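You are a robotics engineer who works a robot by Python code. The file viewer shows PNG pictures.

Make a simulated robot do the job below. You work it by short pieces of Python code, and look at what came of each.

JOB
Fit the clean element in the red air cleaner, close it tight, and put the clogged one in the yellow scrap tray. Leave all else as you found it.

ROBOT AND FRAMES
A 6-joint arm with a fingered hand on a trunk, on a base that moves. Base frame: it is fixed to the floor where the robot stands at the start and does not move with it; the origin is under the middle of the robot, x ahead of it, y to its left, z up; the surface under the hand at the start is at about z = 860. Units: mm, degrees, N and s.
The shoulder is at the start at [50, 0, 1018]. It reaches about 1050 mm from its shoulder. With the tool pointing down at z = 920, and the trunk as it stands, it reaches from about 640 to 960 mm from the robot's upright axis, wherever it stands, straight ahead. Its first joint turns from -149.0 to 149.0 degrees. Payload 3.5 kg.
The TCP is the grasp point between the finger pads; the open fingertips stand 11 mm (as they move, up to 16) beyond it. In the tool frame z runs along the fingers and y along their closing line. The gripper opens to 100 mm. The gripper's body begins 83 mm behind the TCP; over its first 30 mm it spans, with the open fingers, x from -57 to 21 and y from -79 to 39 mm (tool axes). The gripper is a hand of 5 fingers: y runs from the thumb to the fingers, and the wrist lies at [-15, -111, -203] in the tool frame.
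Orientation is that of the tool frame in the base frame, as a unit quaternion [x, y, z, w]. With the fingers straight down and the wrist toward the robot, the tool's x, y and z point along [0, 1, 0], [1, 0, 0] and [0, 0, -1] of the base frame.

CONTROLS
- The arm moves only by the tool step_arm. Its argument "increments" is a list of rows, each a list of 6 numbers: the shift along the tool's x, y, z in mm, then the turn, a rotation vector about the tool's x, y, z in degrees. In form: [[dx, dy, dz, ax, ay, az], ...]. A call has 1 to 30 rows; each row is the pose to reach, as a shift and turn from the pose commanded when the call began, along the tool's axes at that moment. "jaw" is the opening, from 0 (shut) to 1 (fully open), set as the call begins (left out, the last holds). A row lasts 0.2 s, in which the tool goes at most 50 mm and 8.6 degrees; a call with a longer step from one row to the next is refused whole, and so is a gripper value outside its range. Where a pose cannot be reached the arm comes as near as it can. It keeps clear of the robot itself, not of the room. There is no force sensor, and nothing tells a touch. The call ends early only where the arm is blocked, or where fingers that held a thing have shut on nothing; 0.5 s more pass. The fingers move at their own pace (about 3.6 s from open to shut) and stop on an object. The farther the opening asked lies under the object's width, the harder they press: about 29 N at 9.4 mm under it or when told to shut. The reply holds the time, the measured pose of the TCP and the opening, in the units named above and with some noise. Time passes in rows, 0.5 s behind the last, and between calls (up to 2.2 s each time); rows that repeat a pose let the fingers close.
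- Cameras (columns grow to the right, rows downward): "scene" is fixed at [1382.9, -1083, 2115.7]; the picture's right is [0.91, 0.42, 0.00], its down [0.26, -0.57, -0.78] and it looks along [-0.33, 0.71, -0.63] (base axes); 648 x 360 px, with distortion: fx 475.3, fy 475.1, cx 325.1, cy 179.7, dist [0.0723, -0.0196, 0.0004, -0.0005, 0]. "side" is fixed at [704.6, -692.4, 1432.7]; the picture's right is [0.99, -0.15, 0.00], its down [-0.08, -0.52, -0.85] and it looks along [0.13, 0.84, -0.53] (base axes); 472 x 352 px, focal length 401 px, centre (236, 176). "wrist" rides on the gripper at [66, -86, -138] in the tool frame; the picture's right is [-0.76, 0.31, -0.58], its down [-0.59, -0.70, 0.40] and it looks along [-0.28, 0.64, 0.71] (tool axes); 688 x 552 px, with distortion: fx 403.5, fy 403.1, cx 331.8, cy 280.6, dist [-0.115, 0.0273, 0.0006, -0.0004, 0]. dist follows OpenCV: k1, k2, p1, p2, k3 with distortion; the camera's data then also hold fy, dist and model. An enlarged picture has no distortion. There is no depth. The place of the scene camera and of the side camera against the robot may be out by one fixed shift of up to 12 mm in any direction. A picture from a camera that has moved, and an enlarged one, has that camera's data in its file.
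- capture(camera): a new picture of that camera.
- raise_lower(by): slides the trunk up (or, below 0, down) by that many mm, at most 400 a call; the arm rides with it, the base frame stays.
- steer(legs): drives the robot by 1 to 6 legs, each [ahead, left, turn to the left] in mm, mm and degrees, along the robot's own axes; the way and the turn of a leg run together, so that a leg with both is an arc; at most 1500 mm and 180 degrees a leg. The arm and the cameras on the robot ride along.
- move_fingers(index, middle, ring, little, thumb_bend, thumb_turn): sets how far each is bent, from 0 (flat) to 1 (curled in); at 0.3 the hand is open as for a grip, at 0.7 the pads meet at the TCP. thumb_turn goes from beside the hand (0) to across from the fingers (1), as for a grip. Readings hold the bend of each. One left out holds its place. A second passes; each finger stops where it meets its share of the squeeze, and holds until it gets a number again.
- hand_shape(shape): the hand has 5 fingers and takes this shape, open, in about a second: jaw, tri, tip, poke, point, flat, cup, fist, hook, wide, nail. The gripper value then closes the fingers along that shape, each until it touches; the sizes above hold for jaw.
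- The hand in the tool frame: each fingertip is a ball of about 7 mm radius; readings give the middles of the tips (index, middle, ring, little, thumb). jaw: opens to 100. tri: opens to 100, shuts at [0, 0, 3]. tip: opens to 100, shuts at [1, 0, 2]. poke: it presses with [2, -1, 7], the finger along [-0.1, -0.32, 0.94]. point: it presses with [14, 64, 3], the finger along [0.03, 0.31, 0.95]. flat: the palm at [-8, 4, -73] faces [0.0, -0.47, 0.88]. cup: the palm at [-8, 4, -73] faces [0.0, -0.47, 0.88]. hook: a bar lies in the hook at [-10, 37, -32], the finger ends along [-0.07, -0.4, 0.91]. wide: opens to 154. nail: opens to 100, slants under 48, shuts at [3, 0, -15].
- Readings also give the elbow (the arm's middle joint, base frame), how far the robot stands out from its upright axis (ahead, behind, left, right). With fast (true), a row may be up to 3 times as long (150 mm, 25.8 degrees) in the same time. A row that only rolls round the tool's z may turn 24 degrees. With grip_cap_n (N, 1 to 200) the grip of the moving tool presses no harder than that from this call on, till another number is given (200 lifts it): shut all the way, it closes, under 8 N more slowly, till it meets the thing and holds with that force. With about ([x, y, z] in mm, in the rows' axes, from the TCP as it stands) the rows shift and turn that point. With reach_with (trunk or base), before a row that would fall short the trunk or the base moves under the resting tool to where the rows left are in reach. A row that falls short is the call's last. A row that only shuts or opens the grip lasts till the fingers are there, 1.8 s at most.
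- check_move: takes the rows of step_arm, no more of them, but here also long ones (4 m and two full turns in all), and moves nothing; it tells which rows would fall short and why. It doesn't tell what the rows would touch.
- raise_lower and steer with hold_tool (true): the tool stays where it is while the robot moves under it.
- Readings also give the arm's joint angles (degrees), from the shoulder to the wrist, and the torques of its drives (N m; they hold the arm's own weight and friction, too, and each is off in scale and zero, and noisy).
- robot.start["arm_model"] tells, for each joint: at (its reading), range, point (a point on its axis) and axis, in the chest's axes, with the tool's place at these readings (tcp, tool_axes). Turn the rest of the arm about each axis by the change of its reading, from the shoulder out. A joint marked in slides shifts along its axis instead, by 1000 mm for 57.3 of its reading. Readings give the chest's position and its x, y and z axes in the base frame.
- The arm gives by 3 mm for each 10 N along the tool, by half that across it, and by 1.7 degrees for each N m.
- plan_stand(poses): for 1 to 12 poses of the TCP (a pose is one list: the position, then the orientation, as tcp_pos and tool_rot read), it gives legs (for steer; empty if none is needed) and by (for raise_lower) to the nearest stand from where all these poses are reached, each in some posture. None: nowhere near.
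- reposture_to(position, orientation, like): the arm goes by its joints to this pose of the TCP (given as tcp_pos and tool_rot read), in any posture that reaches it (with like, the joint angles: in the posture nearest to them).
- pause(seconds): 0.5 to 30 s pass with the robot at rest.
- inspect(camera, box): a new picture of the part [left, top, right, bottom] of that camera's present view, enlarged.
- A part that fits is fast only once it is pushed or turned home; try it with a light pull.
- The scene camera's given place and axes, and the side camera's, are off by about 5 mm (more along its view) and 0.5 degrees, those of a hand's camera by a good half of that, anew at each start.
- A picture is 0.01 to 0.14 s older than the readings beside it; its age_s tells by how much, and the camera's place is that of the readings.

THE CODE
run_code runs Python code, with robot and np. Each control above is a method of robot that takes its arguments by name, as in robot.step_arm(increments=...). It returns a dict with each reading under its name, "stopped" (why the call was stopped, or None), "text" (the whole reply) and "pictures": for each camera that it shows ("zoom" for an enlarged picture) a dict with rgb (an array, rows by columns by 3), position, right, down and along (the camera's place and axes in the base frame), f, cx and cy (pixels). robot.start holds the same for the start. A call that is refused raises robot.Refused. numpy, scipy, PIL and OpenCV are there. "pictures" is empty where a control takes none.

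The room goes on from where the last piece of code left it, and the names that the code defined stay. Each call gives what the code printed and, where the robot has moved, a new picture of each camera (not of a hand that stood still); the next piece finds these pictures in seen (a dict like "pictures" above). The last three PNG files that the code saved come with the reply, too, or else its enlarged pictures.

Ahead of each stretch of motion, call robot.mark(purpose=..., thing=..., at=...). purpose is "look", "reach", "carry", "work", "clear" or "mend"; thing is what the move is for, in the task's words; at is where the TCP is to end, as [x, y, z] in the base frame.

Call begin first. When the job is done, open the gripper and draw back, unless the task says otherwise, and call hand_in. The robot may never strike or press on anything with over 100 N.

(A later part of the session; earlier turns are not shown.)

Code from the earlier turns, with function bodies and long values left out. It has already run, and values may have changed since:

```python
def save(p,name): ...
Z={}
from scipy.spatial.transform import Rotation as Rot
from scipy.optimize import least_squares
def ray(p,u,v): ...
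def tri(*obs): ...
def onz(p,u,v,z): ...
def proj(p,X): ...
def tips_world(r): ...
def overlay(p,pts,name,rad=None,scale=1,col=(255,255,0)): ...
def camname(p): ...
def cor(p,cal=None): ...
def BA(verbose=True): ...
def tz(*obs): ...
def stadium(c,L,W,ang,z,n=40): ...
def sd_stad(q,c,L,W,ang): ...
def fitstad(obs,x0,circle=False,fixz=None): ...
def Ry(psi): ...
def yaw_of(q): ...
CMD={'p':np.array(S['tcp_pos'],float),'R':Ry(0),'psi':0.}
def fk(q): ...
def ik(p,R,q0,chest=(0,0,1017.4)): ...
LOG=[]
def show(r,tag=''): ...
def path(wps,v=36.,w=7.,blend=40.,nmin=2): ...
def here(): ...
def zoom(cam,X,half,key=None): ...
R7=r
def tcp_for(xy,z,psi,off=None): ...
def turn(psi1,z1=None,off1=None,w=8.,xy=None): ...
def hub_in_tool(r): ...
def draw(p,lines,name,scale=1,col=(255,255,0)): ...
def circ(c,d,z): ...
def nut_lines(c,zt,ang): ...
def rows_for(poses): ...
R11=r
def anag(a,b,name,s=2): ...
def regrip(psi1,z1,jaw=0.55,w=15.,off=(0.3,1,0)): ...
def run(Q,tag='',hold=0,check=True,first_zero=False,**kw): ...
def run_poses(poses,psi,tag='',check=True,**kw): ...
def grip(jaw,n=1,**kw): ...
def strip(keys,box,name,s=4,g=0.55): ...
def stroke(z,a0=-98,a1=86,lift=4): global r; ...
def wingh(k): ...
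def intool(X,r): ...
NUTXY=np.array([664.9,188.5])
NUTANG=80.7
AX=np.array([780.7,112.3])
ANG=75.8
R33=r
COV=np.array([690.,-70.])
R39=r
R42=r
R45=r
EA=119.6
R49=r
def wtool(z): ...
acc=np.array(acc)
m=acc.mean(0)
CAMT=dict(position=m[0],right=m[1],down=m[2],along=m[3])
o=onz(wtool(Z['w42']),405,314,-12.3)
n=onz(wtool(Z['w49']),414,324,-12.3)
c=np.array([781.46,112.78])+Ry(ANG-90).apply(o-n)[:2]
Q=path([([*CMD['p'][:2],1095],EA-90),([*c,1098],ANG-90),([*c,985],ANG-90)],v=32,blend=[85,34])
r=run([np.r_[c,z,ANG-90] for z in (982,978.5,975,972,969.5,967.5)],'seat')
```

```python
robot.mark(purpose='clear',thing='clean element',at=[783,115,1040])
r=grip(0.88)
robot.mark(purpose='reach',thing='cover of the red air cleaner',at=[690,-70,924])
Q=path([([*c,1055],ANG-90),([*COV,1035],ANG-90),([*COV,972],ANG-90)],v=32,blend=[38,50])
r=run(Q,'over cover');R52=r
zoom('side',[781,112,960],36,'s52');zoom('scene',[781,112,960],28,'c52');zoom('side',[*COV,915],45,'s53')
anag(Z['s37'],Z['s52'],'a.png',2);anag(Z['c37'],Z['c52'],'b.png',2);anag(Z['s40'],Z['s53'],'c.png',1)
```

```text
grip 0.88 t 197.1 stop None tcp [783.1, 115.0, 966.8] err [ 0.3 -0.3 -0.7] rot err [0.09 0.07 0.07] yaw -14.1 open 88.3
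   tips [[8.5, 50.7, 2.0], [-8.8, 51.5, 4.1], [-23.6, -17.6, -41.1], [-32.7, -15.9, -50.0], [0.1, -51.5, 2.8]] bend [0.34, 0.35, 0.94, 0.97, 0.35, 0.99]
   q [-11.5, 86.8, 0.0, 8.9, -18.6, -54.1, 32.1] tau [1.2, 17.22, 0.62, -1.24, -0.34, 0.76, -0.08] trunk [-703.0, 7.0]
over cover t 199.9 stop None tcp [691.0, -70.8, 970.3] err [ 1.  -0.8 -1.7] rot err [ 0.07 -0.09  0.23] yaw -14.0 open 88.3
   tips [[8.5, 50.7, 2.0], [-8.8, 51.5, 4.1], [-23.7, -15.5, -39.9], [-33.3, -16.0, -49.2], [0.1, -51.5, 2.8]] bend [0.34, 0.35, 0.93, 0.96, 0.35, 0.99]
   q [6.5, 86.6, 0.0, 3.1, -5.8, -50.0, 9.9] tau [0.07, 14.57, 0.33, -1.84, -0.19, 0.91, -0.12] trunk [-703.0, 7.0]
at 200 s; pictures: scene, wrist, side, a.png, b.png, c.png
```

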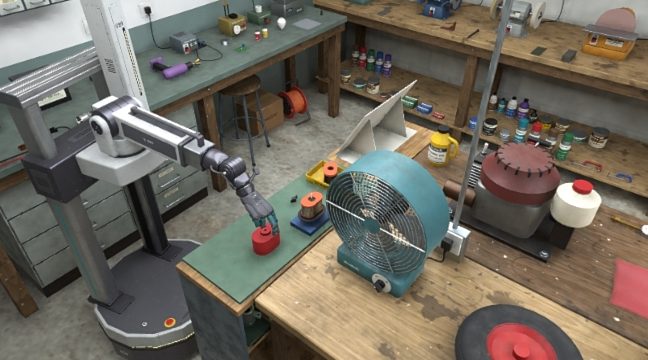

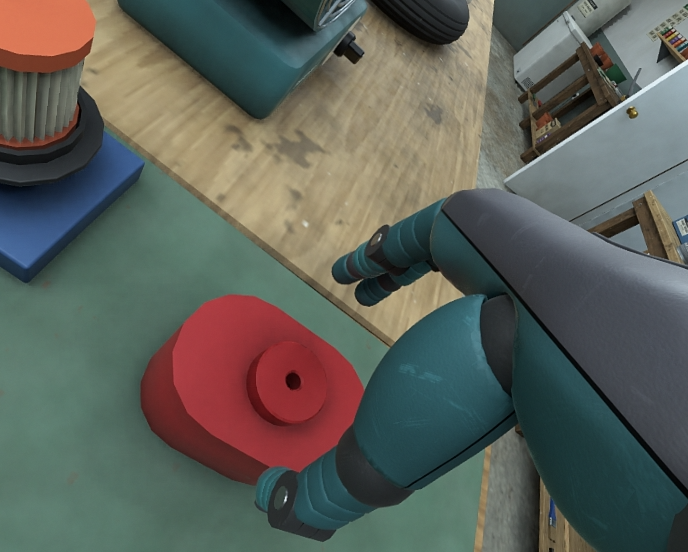

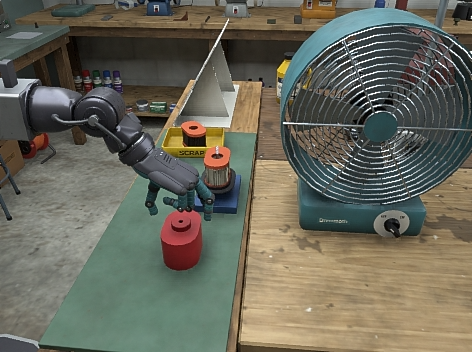

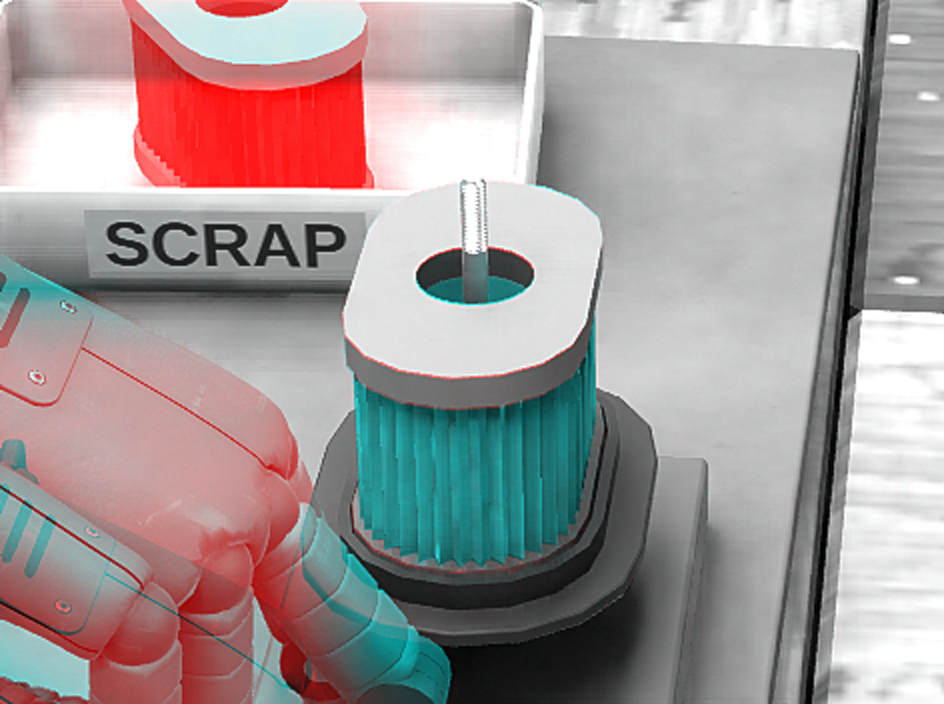

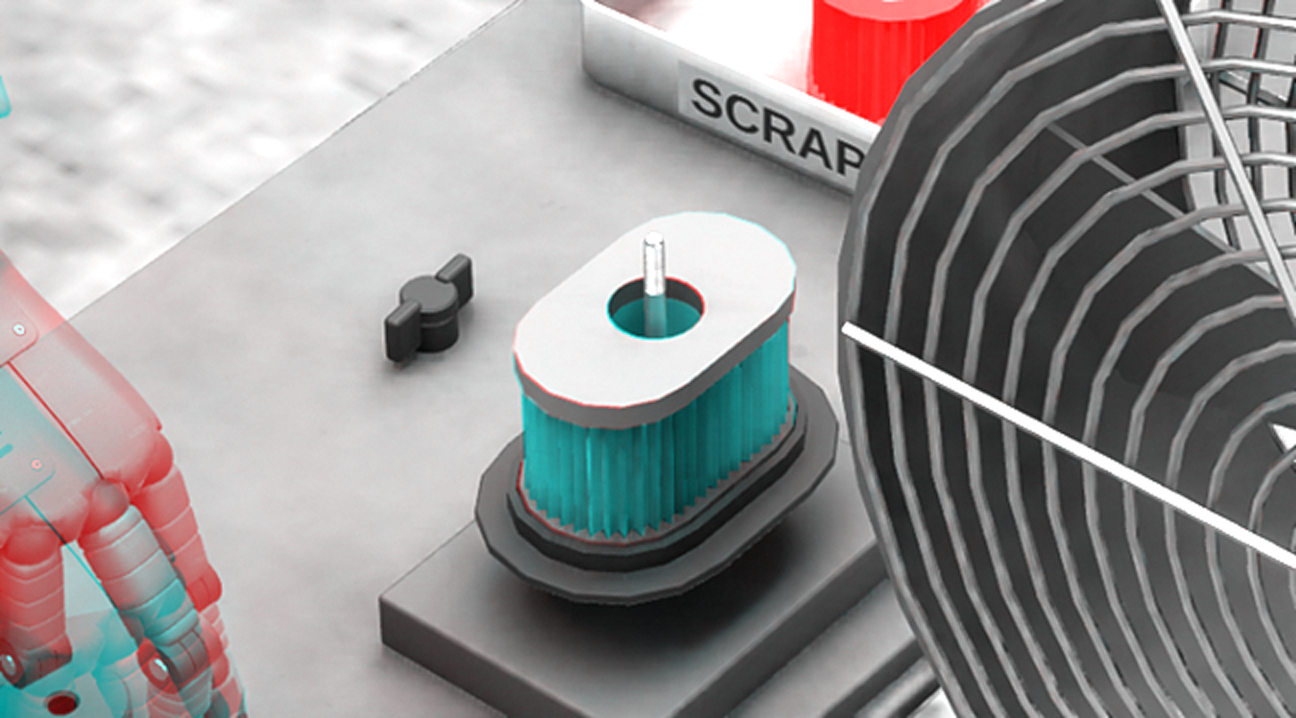

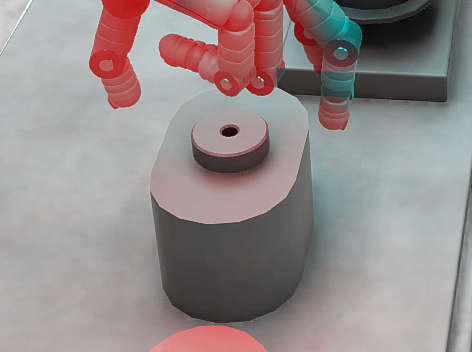

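```python
r=run(path([([*COV,924.3],ANG-90)],v=22),'at cover')
r=grip(0,grip_cap_n=18);R54=r
Z['w54']=robot.inspect(camera='wrist',box=[140,200,480,472])['pictures']['zoom']
anag(Z['w35'],Z['w54'],'a.png',1);save(Z['w54'],'b.png')
```

```text
at cover t 201.2 stop None tcp [689.4, -71.8, 926.6] err [-0.6 -1.8  2.3] rot err [ 0.16 -0.02  0.07] yaw -14.1 open 88.3
   tips [[8.5, 50.7, 2.0], [-8.8, 51.5, 4.1], [-23.7, -15.5, -39.9], [-33.3, -16.0, -49.2], [0.1, -51.5, 2.8]] bend [0.34, 0.35, 0.93, 0.96, 0.35, 0.99]
   q [6.5, 81.6, 0.0, 3.3, -6.3, -45.0, 10.6] tau [1.34, 14.1, 0.74, -4.35, 0.09, 1.03, -0.06] trunk [-703.0, 7.0]
grip 0.00 t 203.1 stop None tcp [688.5, -71.1, 925.3] err [-1.5 -1.1  1. ] rot err [ 0.16 -0.02  0.07] yaw -14.1 open 65.1
   tips [[8.9, 39.7, 3.9], [-7.9, 37.9, 3.9], [-23.0, -18.7, -47.3], [-31.5, -17.9, -56.7], [-0.6, -42.3, 3.1]] bend [0.43, 0.45, 0.98, 1.0, 0.43, 0.99]
   q [6.5, 81.7, 0.0, 3.3, -6.3, -45.2, 10.6] tau [1.23, 12.85, 0.65, -4.15, -0.05, 0.36, -0.11] trunk [-703.0, 7.0]
at 203 s; pictures: scene, wrist, side, a.png, b.png
```

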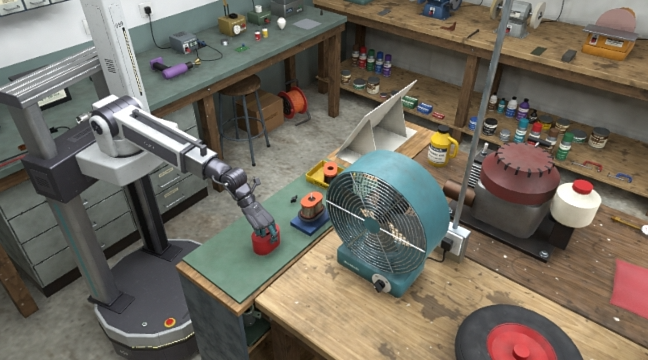

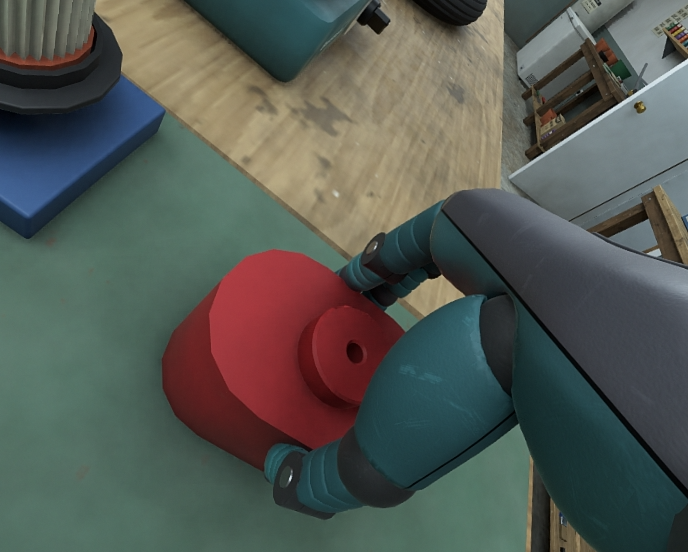

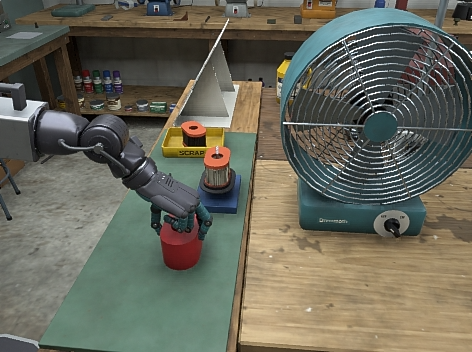

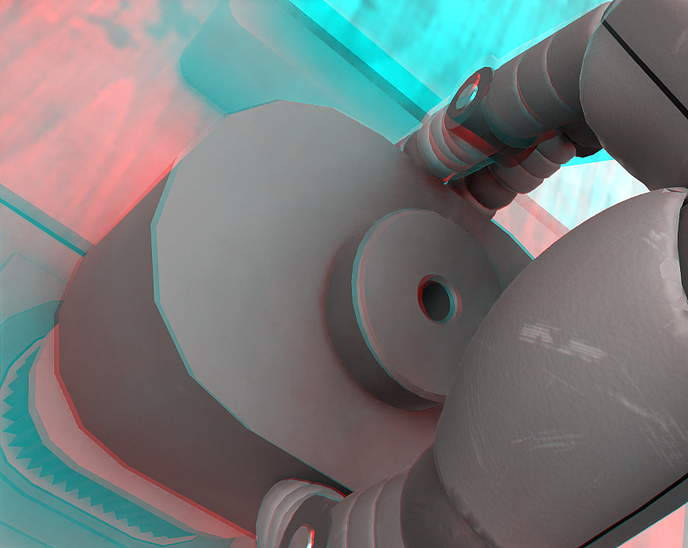

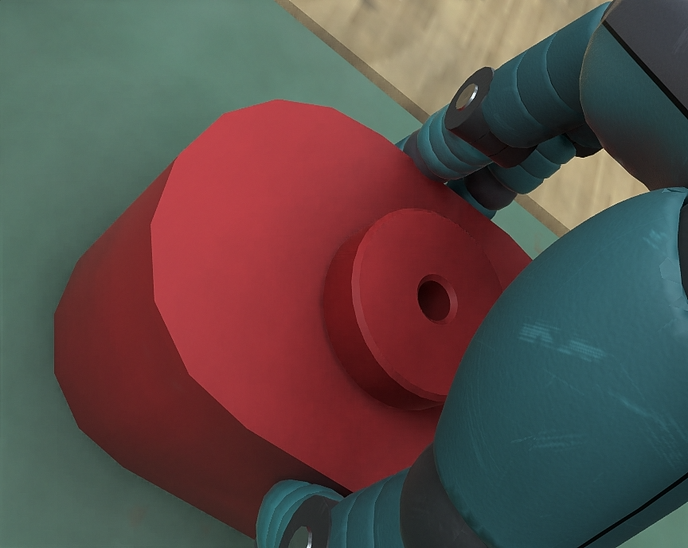

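```python
o=onz(wtool(Z['w35']),441.5,299,-24.5);n=onz(wtool(Z['w54']),437,298,-24.5);print(o,n)
c0=[l for l in LOG if l[0]=='cover up'][0][1][:2]
c=c0+Ry(ANG-90).apply(o-n)[:2];print(c0,c)
robot.mark(purpose='carry',thing='cover of the red air cleaner',at=[round(c[0]),round(c[1]),974])
Q=path([([*COV,1098],ANG-90),([*c,1100],ANG-90),([*c,1044],ANG-90)],v=32,blend=[75,32])
r=run(Q,'cover over element');R55=r
Z['w55']=robot.inspect(camera='wrist',box=[140,200,480,472])['pictures']['zoom'];zoom('side',[781,112,1000],55,'s55');zoom('scene',[781,112,985],36,'c55');
L=[stadium(AX,111,70.3,ANG,987.6+70),stadium(AX,111,70.3,ANG,992),stadium(AX,96,56,ANG,982.5)]
draw(Z['s55'],L,'a.png',2);draw(Z['c55'],L,'b.png',2);anag(Z['w54'],Z['w55'],'c.png',1)
```

```text
[  1.81  -2.47 -24.5 ] [  2.82  -2.9  -24.5 ]
[781.75 112.28] [781.92 111.19]
cover over element t 206.4 stop None tcp [782.0, 109.9, 1044.6] err [ 0.1 -1.3  0.6] rot err [0.   0.   0.07] yaw -14.1 open 65.0
   tips [[8.9, 39.7, 3.9], [-9.1, 38.5, 4.3], [-23.7, -19.8, -55.0], [-31.5, -15.8, -62.2], [-1.2, -42.3, 3.0]] bend [0.43, 0.46, 1.0, 1.0, 0.44, 1.0]
   q [-11.1, 93.8, 0.0, 8.8, -17.0, -60.6, 29.2] tau [0.96, 17.13, 0.03, 0.86, -0.33, 0.83, -0.08] trunk [-703.0, 7.0]
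at 206 s; pictures: scene, wrist, side, a.png, b.png, c.png
```

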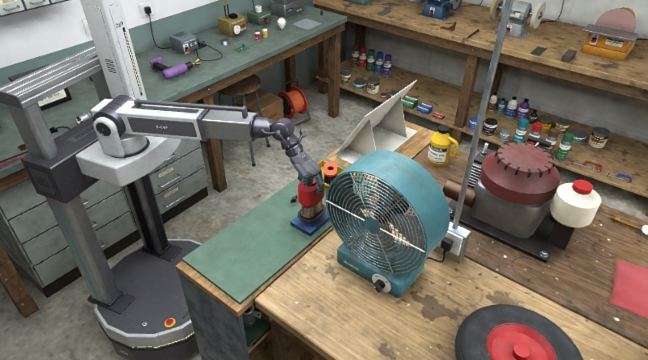

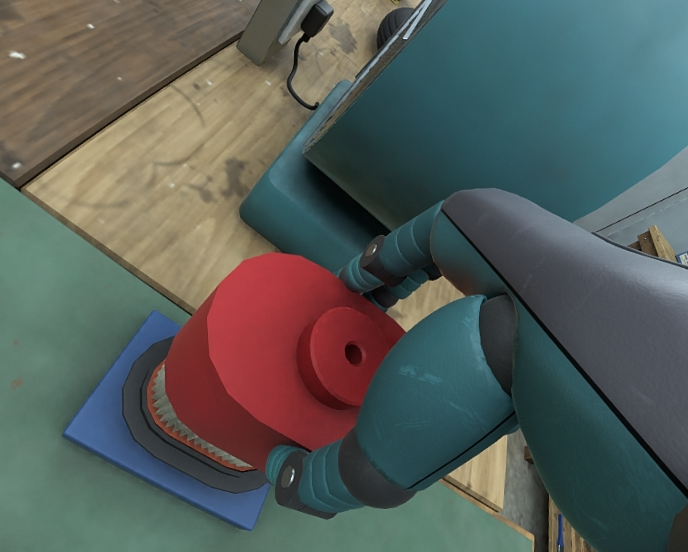

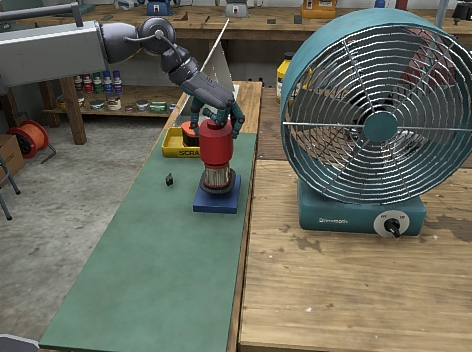

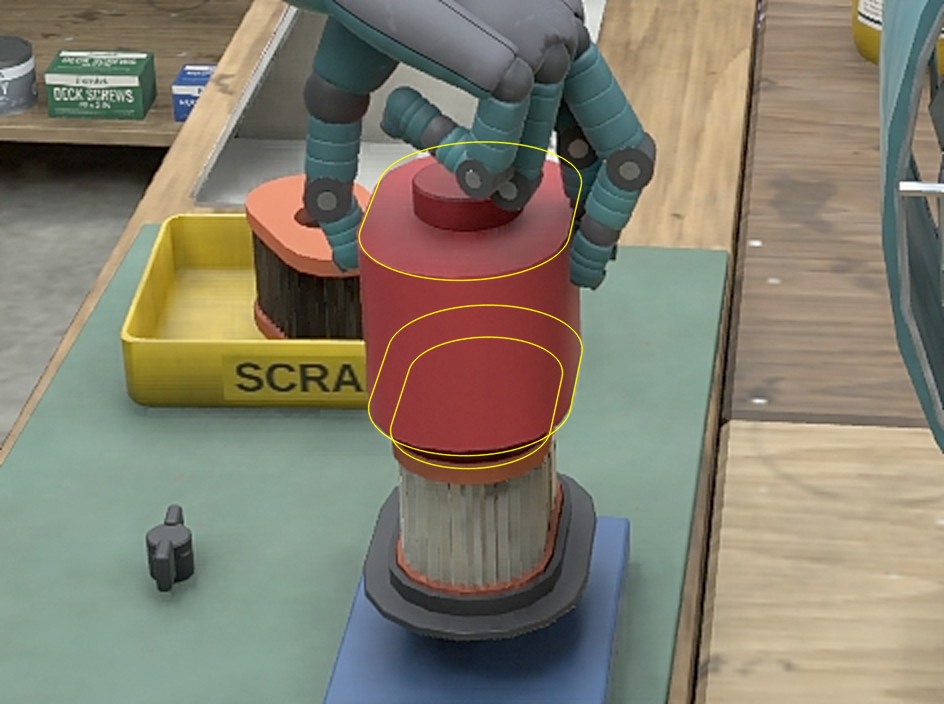

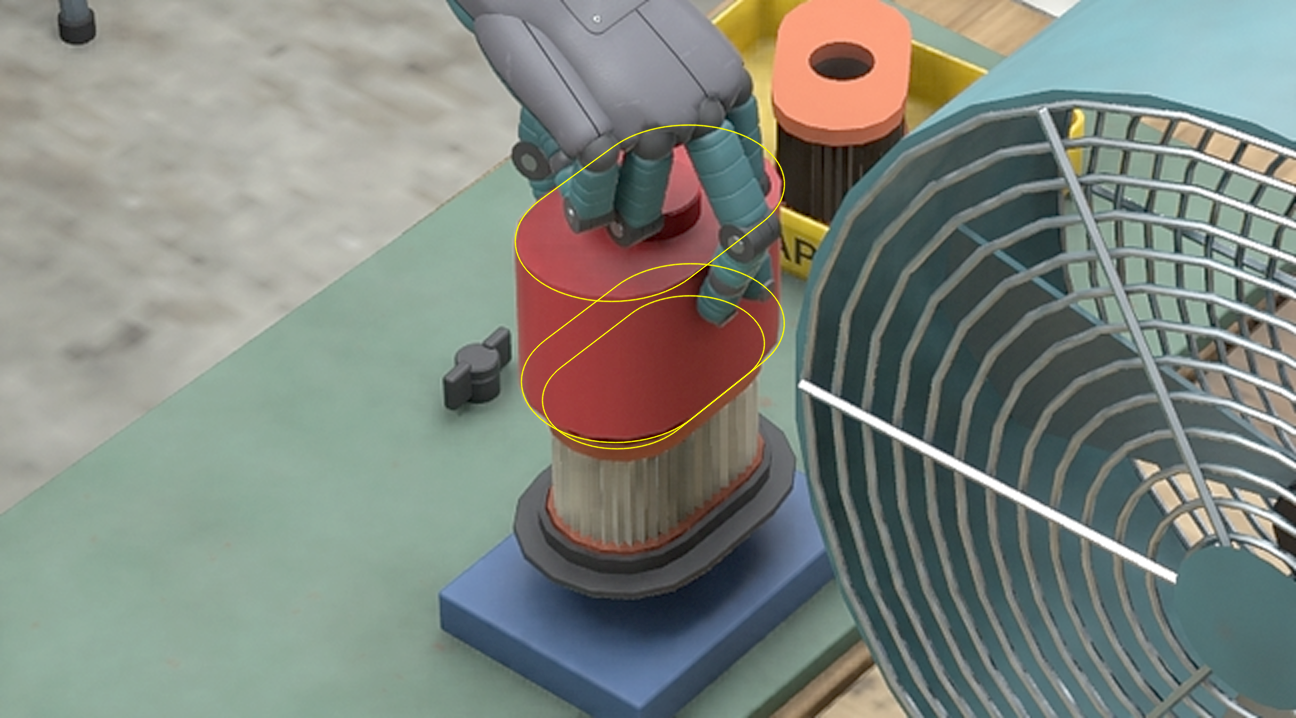

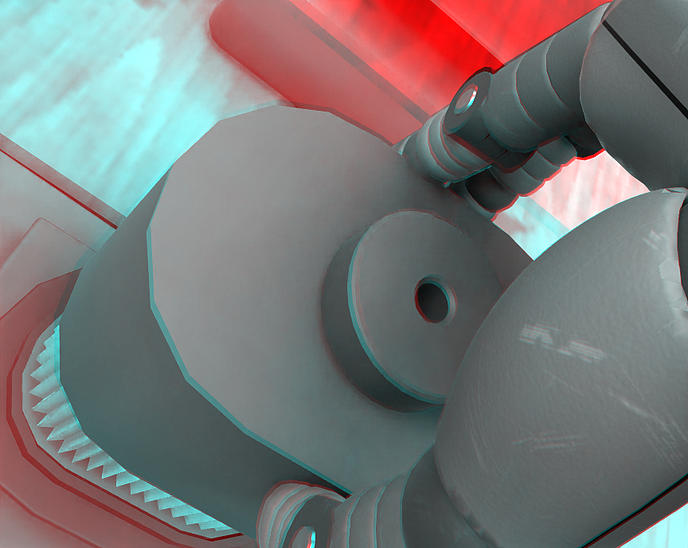

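```python
from scipy.ndimage import map_coordinates,gaussian_filter
def snap(im,uv,nrm,R=4):
    t=np.arange(-R-1,R+1.01,0.25);out=[];ok=[]
    for q,n in zip(uv,nrm):
        xy=q+t[:,None]*n
        pr=np.stack([map_coordinates(im[...,k],[xy[:,1],xy[:,0]],order=1,mode='nearest') for k in range(3)],1)
        g=np.linalg.norm(pr[8:]-pr[:-8],axis=1);tt=t[4:-4];i=g.argmax()
        w=np.clip(g-0.7*g[i],0,None)*(abs(tt-tt[i])<2);out.append(q+n*(w@tt)/w.sum());ok.append(g[i]>6 and 0<i<len(g)-1)
    return np.array(out),np.array(ok)
def prep(z): return gaussian_filter(z['rgb'].astype(float),(0.8,0.8,0))
def model_from(z,chains):
    im=prep(z);p=wtool(z);X=[];D=[]
    for pts,h in chains:
        pts=np.array(pts,float)
        for a,b in zip(pts[:-1],pts[1:]):
            l=np.linalg.norm(b-a);n=np.array([-(b-a)[1],(b-a)[0]])/l
            uv=a+np.linspace(.15,.85,max(2,int(l/8)))[:,None]*(b-a);q,ok=snap(im,uv,[n]*len(uv),3)
            d=onz(p,*b,h)-onz(p,*a,h);d/=np.linalg.norm(d)
            for u in q[ok]: X.append(onz(p,*u,h));D.append(d)
    return np.array(X),np.array(D)
def track(z,X,D,cen,x0=None,Rs=(10,7,4,3,2),name=None):
    im=prep(z);p=wtool(z);x=np.zeros(6) if x0 is None else np.array(x0,float)
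    T=lambda x,Y:Rot.from_rotvec(x[3:],degrees=True).apply(Y-cen)+cen+x[:3]
    for R in Rs:
        uv=proj(p,T(x,X));d=proj(p,T(x,X+D))-uv;n=np.stack([-d[:,1],d[:,0]],1);n/=np.linalg.norm(n,axis=1)[:,None]
        q,ok=snap(im,uv,n,R)
        s=least_squares(lambda y:np.r_[((proj(p,T(y,X[ok]))-q[ok])*n[ok]).sum(1),y*0.02],x,loss='cauchy',f_scale=max(0.4,R/5));x=s.x
    if name: overlay(p,T(x,X),name)
    return x,np.median(abs(s.fun)),ok.mean()
CX,CD=model_from(Z['w54'],[([(355,492),(247,428),(190,374),(154,302),(151,228),(176,157),(222,114),(277,99),(334,107),(386,137)],-13.5),([(498,226),(528,254)],-13.5),([(77,258),(55,313),(54,372),(79,428),(124,466),(250,534)],52)])
cen=n=onz(wtool(Z['w54']),437,298,-24.5)
for k in ('w34','w35','w36','w38','w54','w55'): print(k,track(Z[k],CX,CD,cen,name='a.png'))
```

```text
w34 (array([-1.15,  0.91, -0.21,  0.11,  0.15, -0.23]), np.float64(0.04630201245374911), np.float64(1.0))
w35 (array([-1.  ,  0.19, -0.22, -0.56,  0.27, -0.41]), np.float64(0.0416444315951893), np.float64(1.0))
w36 (array([-0.93,  0.29, -0.64, -0.26,  0.14,  0.17]), np.float64(0.0353901864926704), np.float64(1.0))
w38 (array([-0.84,  0.24, -1.81,  0.61,  0.12,  0.08]), np.float64(0.04363706242287388), np.float64(1.0))
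w54 (array([-0.  , -0.  , -0.01,  0.  , -0.  ,  0.  ]), np.float64(0.004348131996922489), np.float64(1.0))
w55 (array([ 0.06, -0.46,  0.47, -0.28, -1.6 , -0.23]), np.float64(0.05632334167743818), np.float64(0.9923076923076923))
at 206 s; pictures: a.png
```

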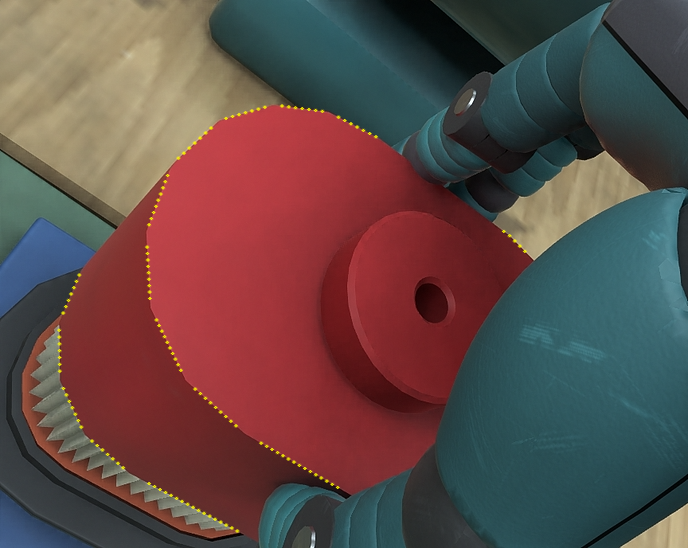

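```python
def cmd_of(tag,i=0): 
    l=[l for l in LOG if l[0]==tag][i];return l[1],l[2]
for k,uv,tag in (('w39',(492.5,276),'at old element'),('w42',(437,299),'ease out'),('w50',(451,303),'clean over seat'),('w33',(452,222),'at cover')):
    p_,R_=cmd_of(tag);print(k,p_+R_.apply(onz(wtool(Z[k]),*uv,p_[2]-1008.7)))
x55=track(Z['w55'],CX,CD,cen)[0];x34=track(Z['w34'],CX,CD,cen)[0]
Rr=lambda x:Rot.from_rotvec(x[3:],degrees=True)
Rn=Ry(ANG-90)*Rr(x34)*Rr(x55).inv()
holeW=np.r_[c0,974.3]+Ry(ANG-90).apply(cen+x34[:3]);print('hole seated',holeW)
pn=holeW-Rn.apply(cen+x55[:3]);print(pn)
```

```text
w39 [ 779.97  114.84 1008.7 ]
w42 [ 780.12  114.88 1008.7 ]
w50 [ 781.29  114.64 1008.7 ]
w33 [ 780.98  113.69 1008.7 ]
hole seated [780.23 114.4  999.01]
[782.8  111.53 974.88]
at 206 s; pictures: none, as the robot has not moved
```

```python
from scipy.spatial.transform import Slerp
def glide(p1,R1,zs,nlat=2):
    p0=CMD['p'].copy();sl=Slerp([0,1],Rot.concatenate([CMD['R'],R1]));out=[]
    for i,z in enumerate(zs):
        t=min(1,(i+1)/nlat);out.append((np.r_[p0[:2]+(np.array(p1[:2])-p0[:2])*t,z],sl(t)))
    return out
r=run_poses(glide(pn,Rn,[1040,1031,1020,1010,1003,998,993,988.5,985]),ANG-90,'cover lower');R56=r
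Z['w56']=robot.inspect(camera='wrist',box=[140,200,480,472])['pictures']['zoom'];Z['s56']=robot.inspect(camera='side',box=[176,130,256,220])['pictures']['zoom']
print(track(Z['w56'],CX,CD,cen,x55))
```

```text
cover lower t 208.7 stop None tcp [782.9, 109.7, 984.4] err [ 0.1 -1.8 -0.6] rot err [ 0.15 -0.03 -0.02] yaw -14.2 open 64.9
   tips [[8.9, 39.7, 3.9], [-8.5, 36.5, 4.5], [-23.7, -19.8, -55.0], [-31.5, -15.8, -62.2], [0.2, -42.0, 4.0]] bend [0.43, 0.46, 1.0, 1.0, 0.44, 0.99]
   q [-10.5, 88.5, 0.0, 8.8, -16.0, -55.0, 30.5] tau [1.15, 17.42, 0.14, -0.85, -0.27, 0.93, -0.11] trunk [-703.0, 7.0]
(array([ 0.29, -0.5 ,  0.51, -0.28, -1.28,  0.12]), np.float64(0.04200179681172883), np.float64(1.0))
at 209 s; pictures: scene, wrist, side, 314_zoom.png, 315_zoom.png
```

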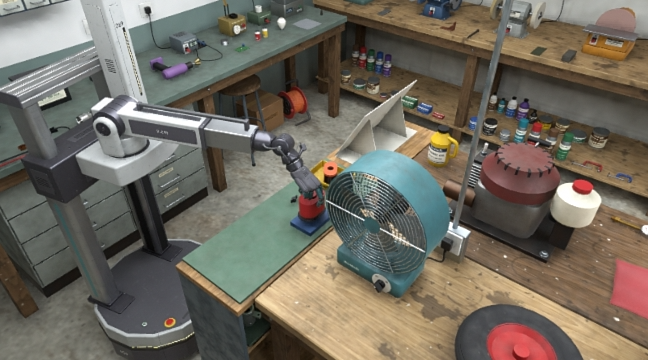

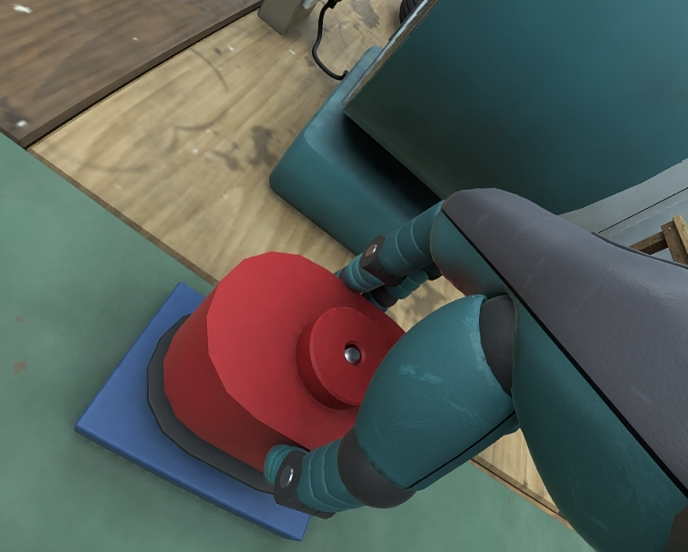

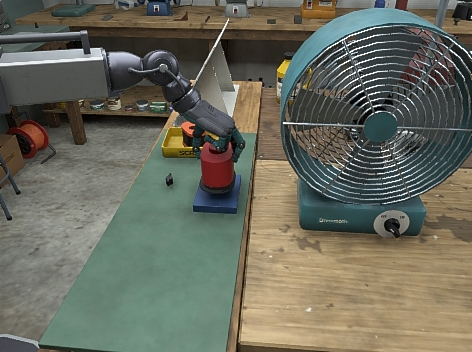

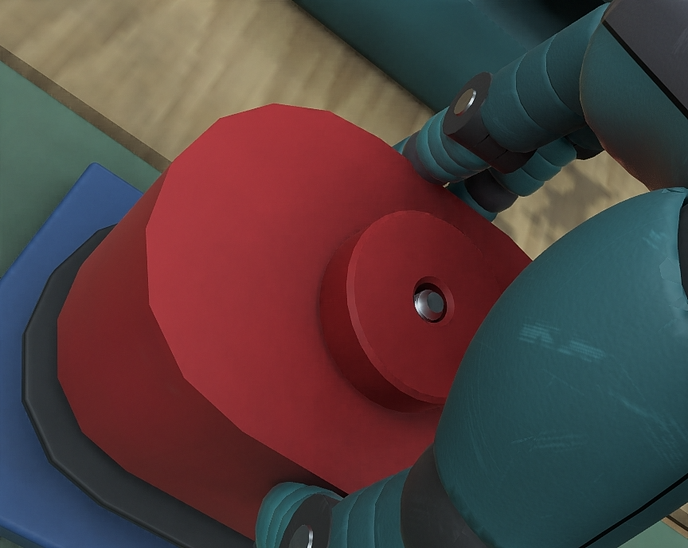

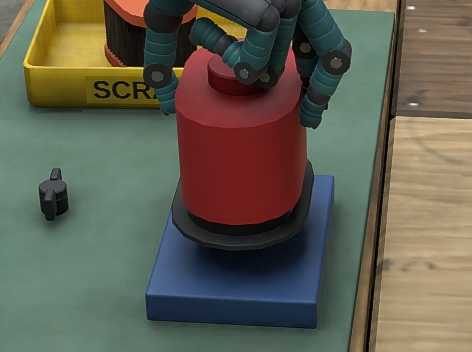

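```python
robot.mark(purpose='work',thing='cover of the red air cleaner',at=[783,112,973])
r=run_poses(glide(pn,Rn,[982.5,979.5,976.5,974,972.5]),ANG-90,'cover home');R57=r
Z['w57']=robot.inspect(camera='wrist',box=[140,200,480,472])['pictures']['zoom'];Z['s57']=robot.inspect(camera='side',box=[176,130,256,220])['pictures']['zoom']
print(track(Z['w57'],CX,CD,cen,x55))
anag(Z['s32'],Z['s57'],'a.png',2);save(Z['w57'],'b.png')
```

```text
cover home t 210.1 stop None tcp [782.2, 111.0, 975.1] err [-0.6 -0.5  2.6] rot err [ 0.08  0.06 -0.02] yaw -14.2 open 64.9
   tips [[8.9, 39.7, 3.9], [-8.5, 36.5, 4.5], [-23.7, -19.8, -55.0], [-31.5, -15.8, -62.2], [0.3, -42.6, 3.2]] bend [0.43, 0.46, 1.0, 1.0, 0.44, 0.99]
   q [-10.5, 87.5, 0.0, 8.8, -16.0, -54.2, 30.7] tau [0.84, 12.79, -0.13, -1.49, -0.13, 0.19, -0.22] trunk [-703.0, 7.0]
(array([ 0.48, -0.3 ,  0.18,  0.03, -1.65,  0.18]), np.float64(0.05189709092268868), np.float64(1.0))
at 210 s; pictures: scene, wrist, side, a.png, b.png
```

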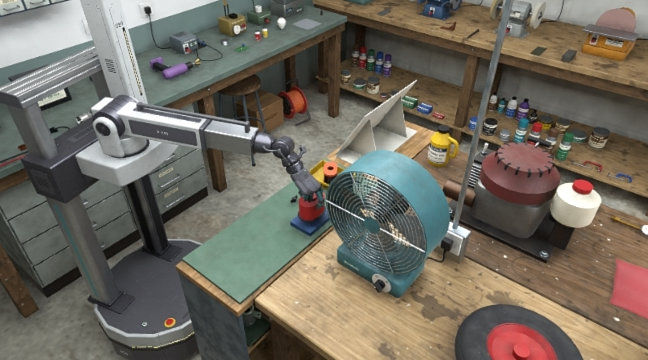

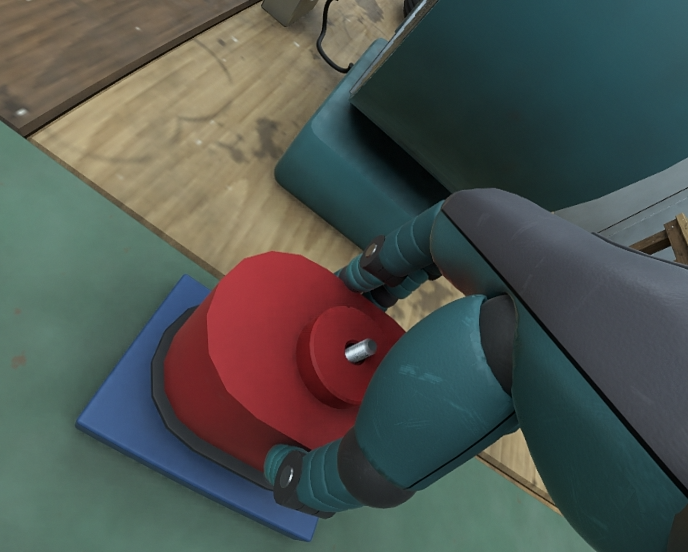

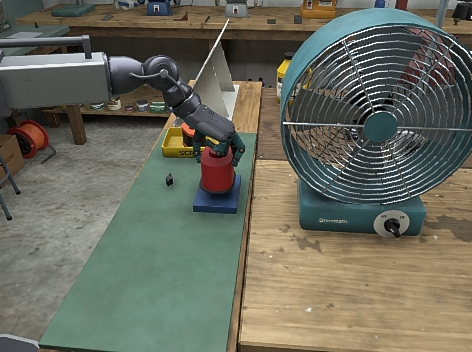

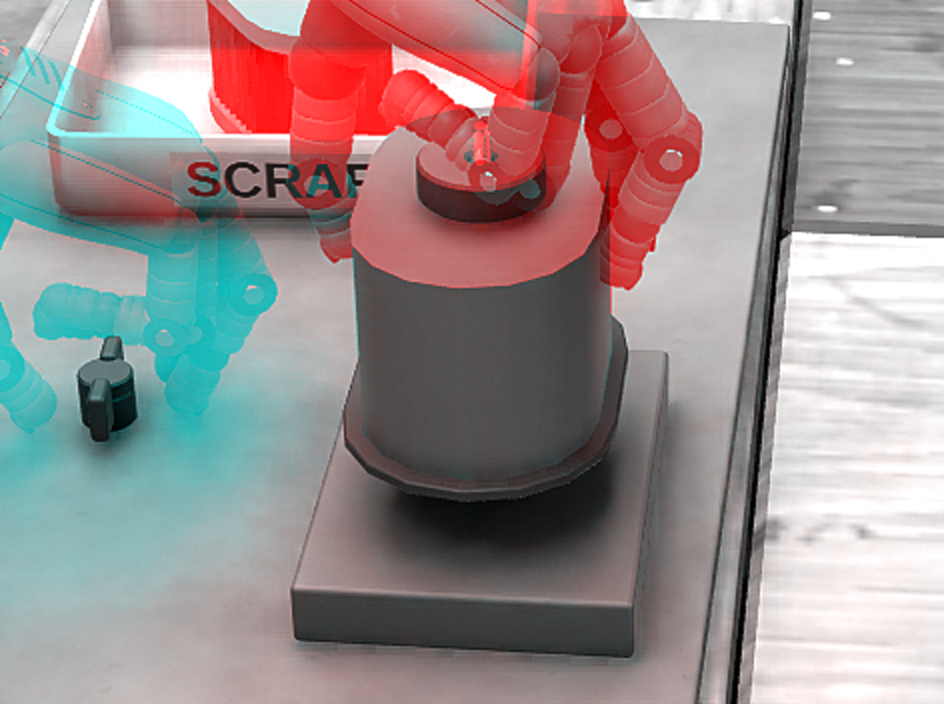

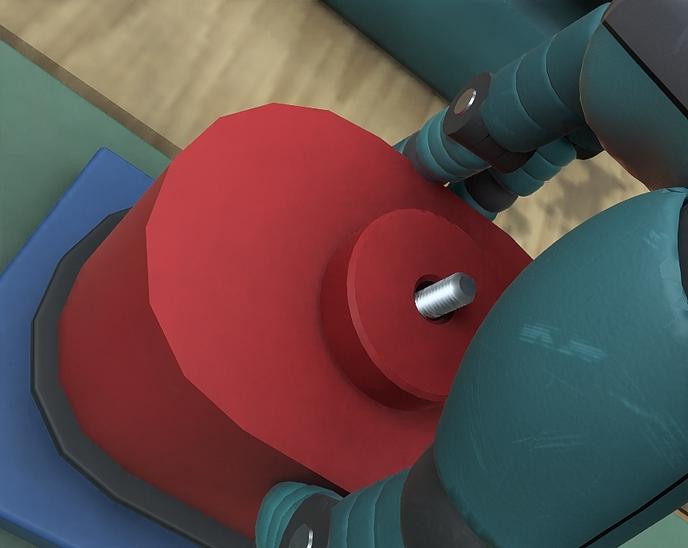

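```python
robot.mark(purpose='clear',thing='cover of the red air cleaner',at=[783,112,1045])
r=grip(0.84)
PN=NUTANG-93
g=tcp_for(NUTXY,886.2,PN,np.array([0.2,0.8,0]))
robot.mark(purpose='reach',thing='wing nut of the red air cleaner',at=[float(a) for a in g.round()])
Q=path([([*CMD['p'][:2],1052],ANG-90),([*g[:2],1050],PN),([*g[:2],935],PN)],v=32,blend=[36,36])
r=run(Q,'over nut');R58=r
zoom('wrist',[*NUTXY,885],60,'w58');Z['s58']=robot.inspect(camera='side',box=[176,130,256,220])['pictures']['zoom'];Z['c58']=robot.inspect(camera='scene',box=[275,175,345,240])['pictures']['zoom']
draw(Z['w58'],nut_lines(NUTXY,889.5,NUTANG),'a.png');anag(Z['s32'],Z['s58'],'b.png',2);anag(Z['c32'],Z['c58'],'c.png',2)
```

```text
grip 0.84 t 211.6 stop None tcp [783.5, 110.8, 973.0] err [ 0.7 -0.7  0.5] rot err [ 0.15 -0.03 -0.02] yaw -14.2 open 87.5
   tips [[9.5, 49.9, 2.2], [-8.8, 49.0, 3.9], [-23.7, -17.3, -42.5], [-32.5, -17.3, -50.9], [0.0, -50.9, 3.7]] bend [0.35, 0.36, 0.94, 0.97, 0.34, 0.98]
   q [-10.5, 87.3, 0.0, 8.8, -16.2, -53.8, 30.9] tau [0.79, 17.04, 0.34, -1.29, -0.29, 0.71, -0.1] trunk [-703.0, 7.0]
over nut t 214.4 stop None tcp [662.8, 187.5, 936.7] err [-1.3 -1.   1.7] rot err [ 0.25  0.05 -0.04] yaw -12.3 open 86.7
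   tips [[8.6, 48.0, 2.1], [-8.8, 49.0, 3.9], [-24.4, -16.3, -40.8], [-32.7, -15.8, -49.3], [0.0, -50.9, 3.7]] bend [0.36, 0.36, 0.94, 0.96, 0.34, 0.98]
   q [-21.2, 83.0, 0.0, 3.6, -24.1, -53.3, 43.0] tau [0.91, 14.85, 0.45, -3.58, -0.39, 0.8, -0.01] trunk [-703.0, 7.0]
at 214 s; pictures: scene, wrist, side, a.png, b.png, c.png
```

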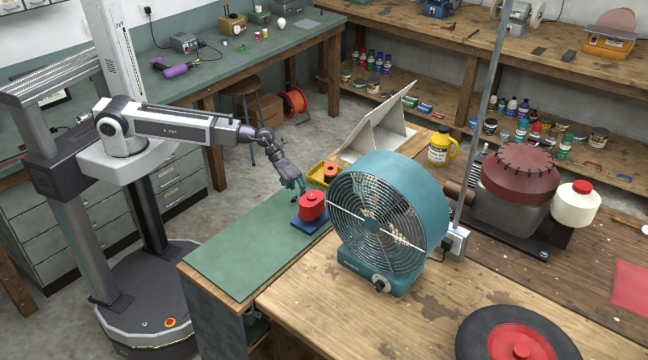

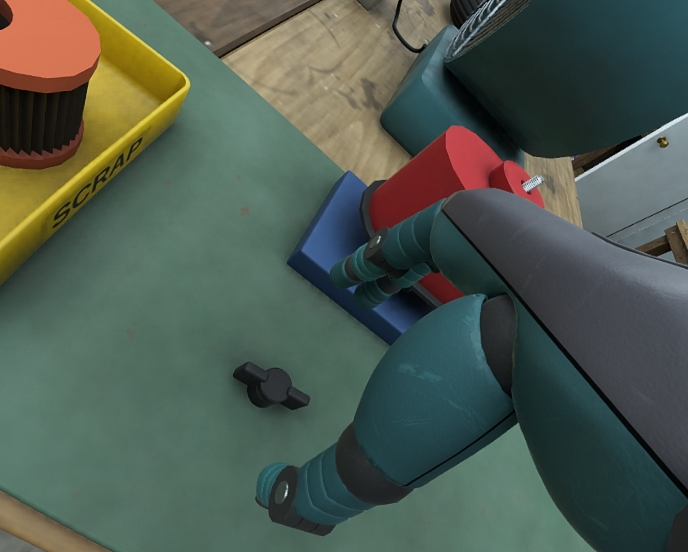

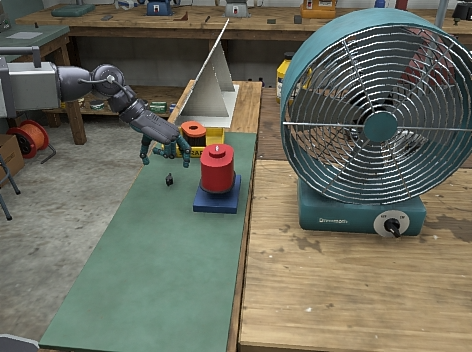

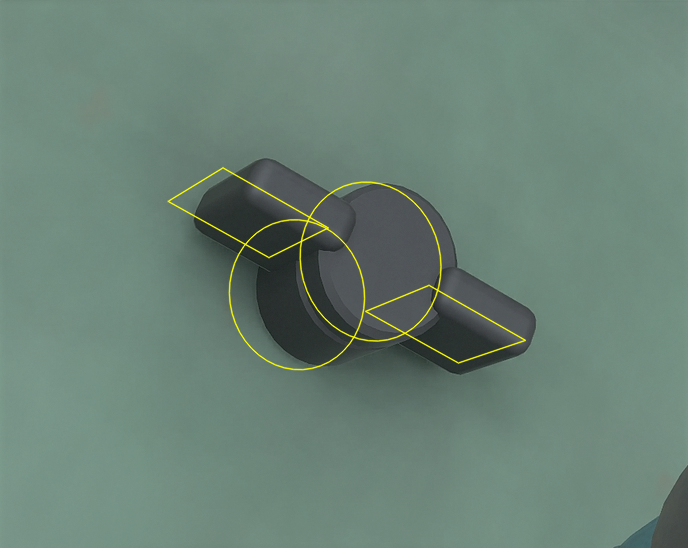

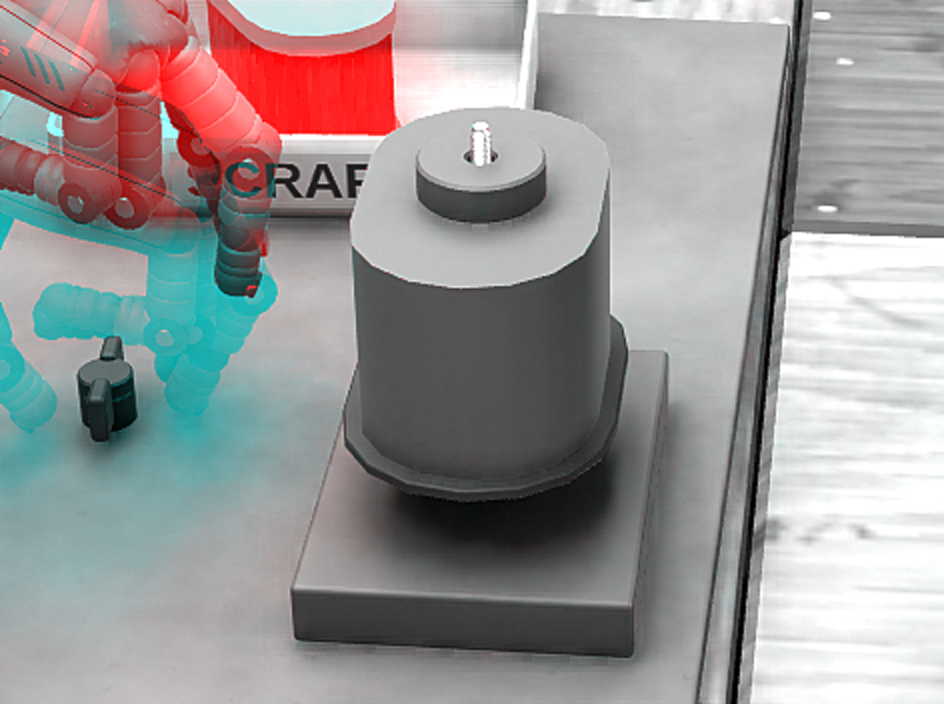

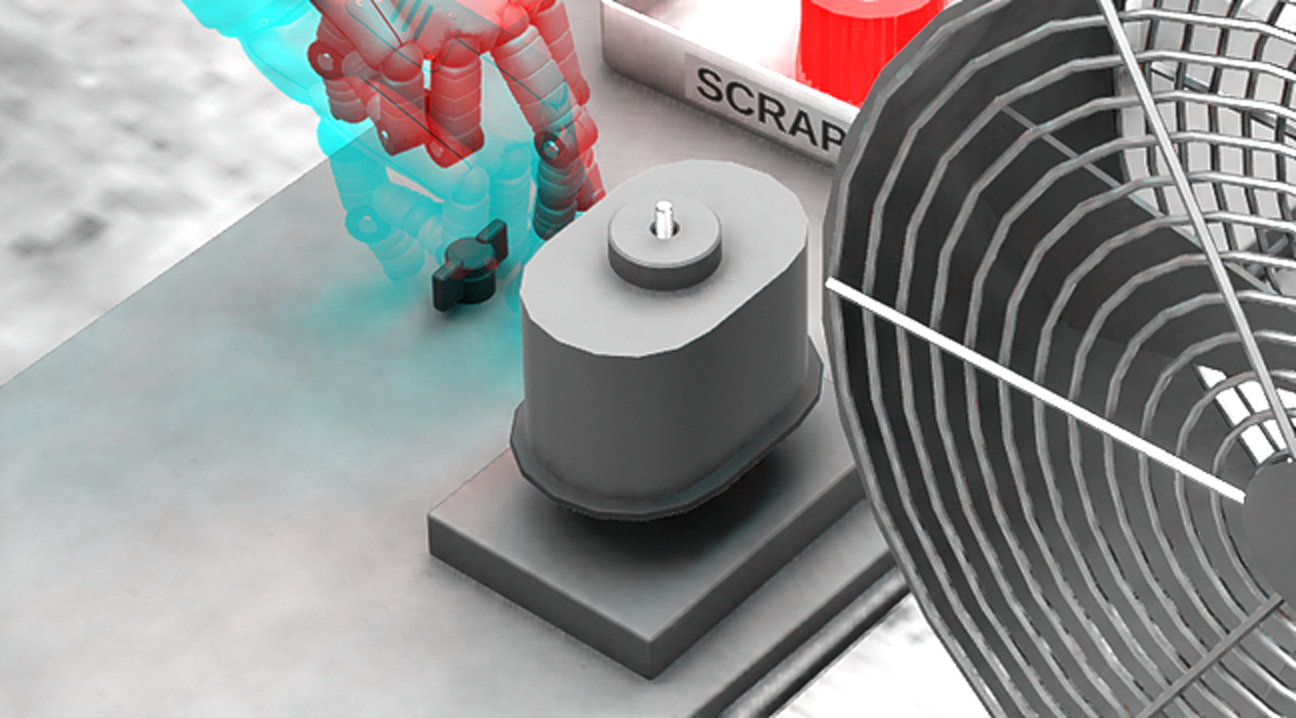

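```python
for k,uv,h in (('w17',(396,262),-4.8),('w27',(357,256),-3.2),('w31',(317,253),-2.5),('w21',(419,242),-4),('w25',(421,242),-3.3),('w58',(387,263),45.5)):
    print(k,onz(wtool(Z[k]),*uv,h))
nt=onz(wtool(Z['w58']),387,263,45.5)
g2=CMD['p']+CMD['R'].apply([nt[0]-1.8,nt[1]-0.3,0]);print(g2)
r=run([np.r_[g2[:2],z,PN] for z in (932,926,918,910,903,897,892.5,889.5,887.3,886.2)],'at nut',jaw=0.32);R59=r
NB=[250,300,390,412]
Z['w59']=robot.inspect(camera='wrist',box=NB)['pictures']['zoom'];zoom('side',[*NUTXY,885],30,'s59');
```

```text
w17 [ 0.26 -0.49 -4.8 ]
w27 [ 1.9  -0.26 -3.2 ]
w31 [ 2.4   0.05 -2.5 ]
w21 [ 1.42  1.56 -4.  ]
w25 [ 1.93  1.42 -3.3 ]
w58 [ 0.12  1.01 45.5 ]
[664.41 186.68 935.  ]
at nut t 216.7 stop None tcp [662.5, 185.8, 888.8] err [-1.9 -0.9  2.6] rot err [ 0.25  0.05 -0.04] yaw -12.3 open 31.2
   tips [[9.3, 22.6, 3.7], [-9.1, 23.8, 3.9], [-24.1, -16.7, -41.0], [-32.7, -15.8, -49.3], [0.2, -24.1, 3.6]] bend [0.57, 0.57, 0.94, 0.96, 0.57, 1.0]
   q [-21.1, 77.9, 0.0, 4.1, -25.8, -48.7, 45.7] tau [0.44, 13.61, 0.3, -5.72, -0.43, 0.78, -0.08] trunk [-703.0, 7.0]
at 217 s; pictures: scene, wrist, side, 332_zoom.png, 333_zoom.png
```

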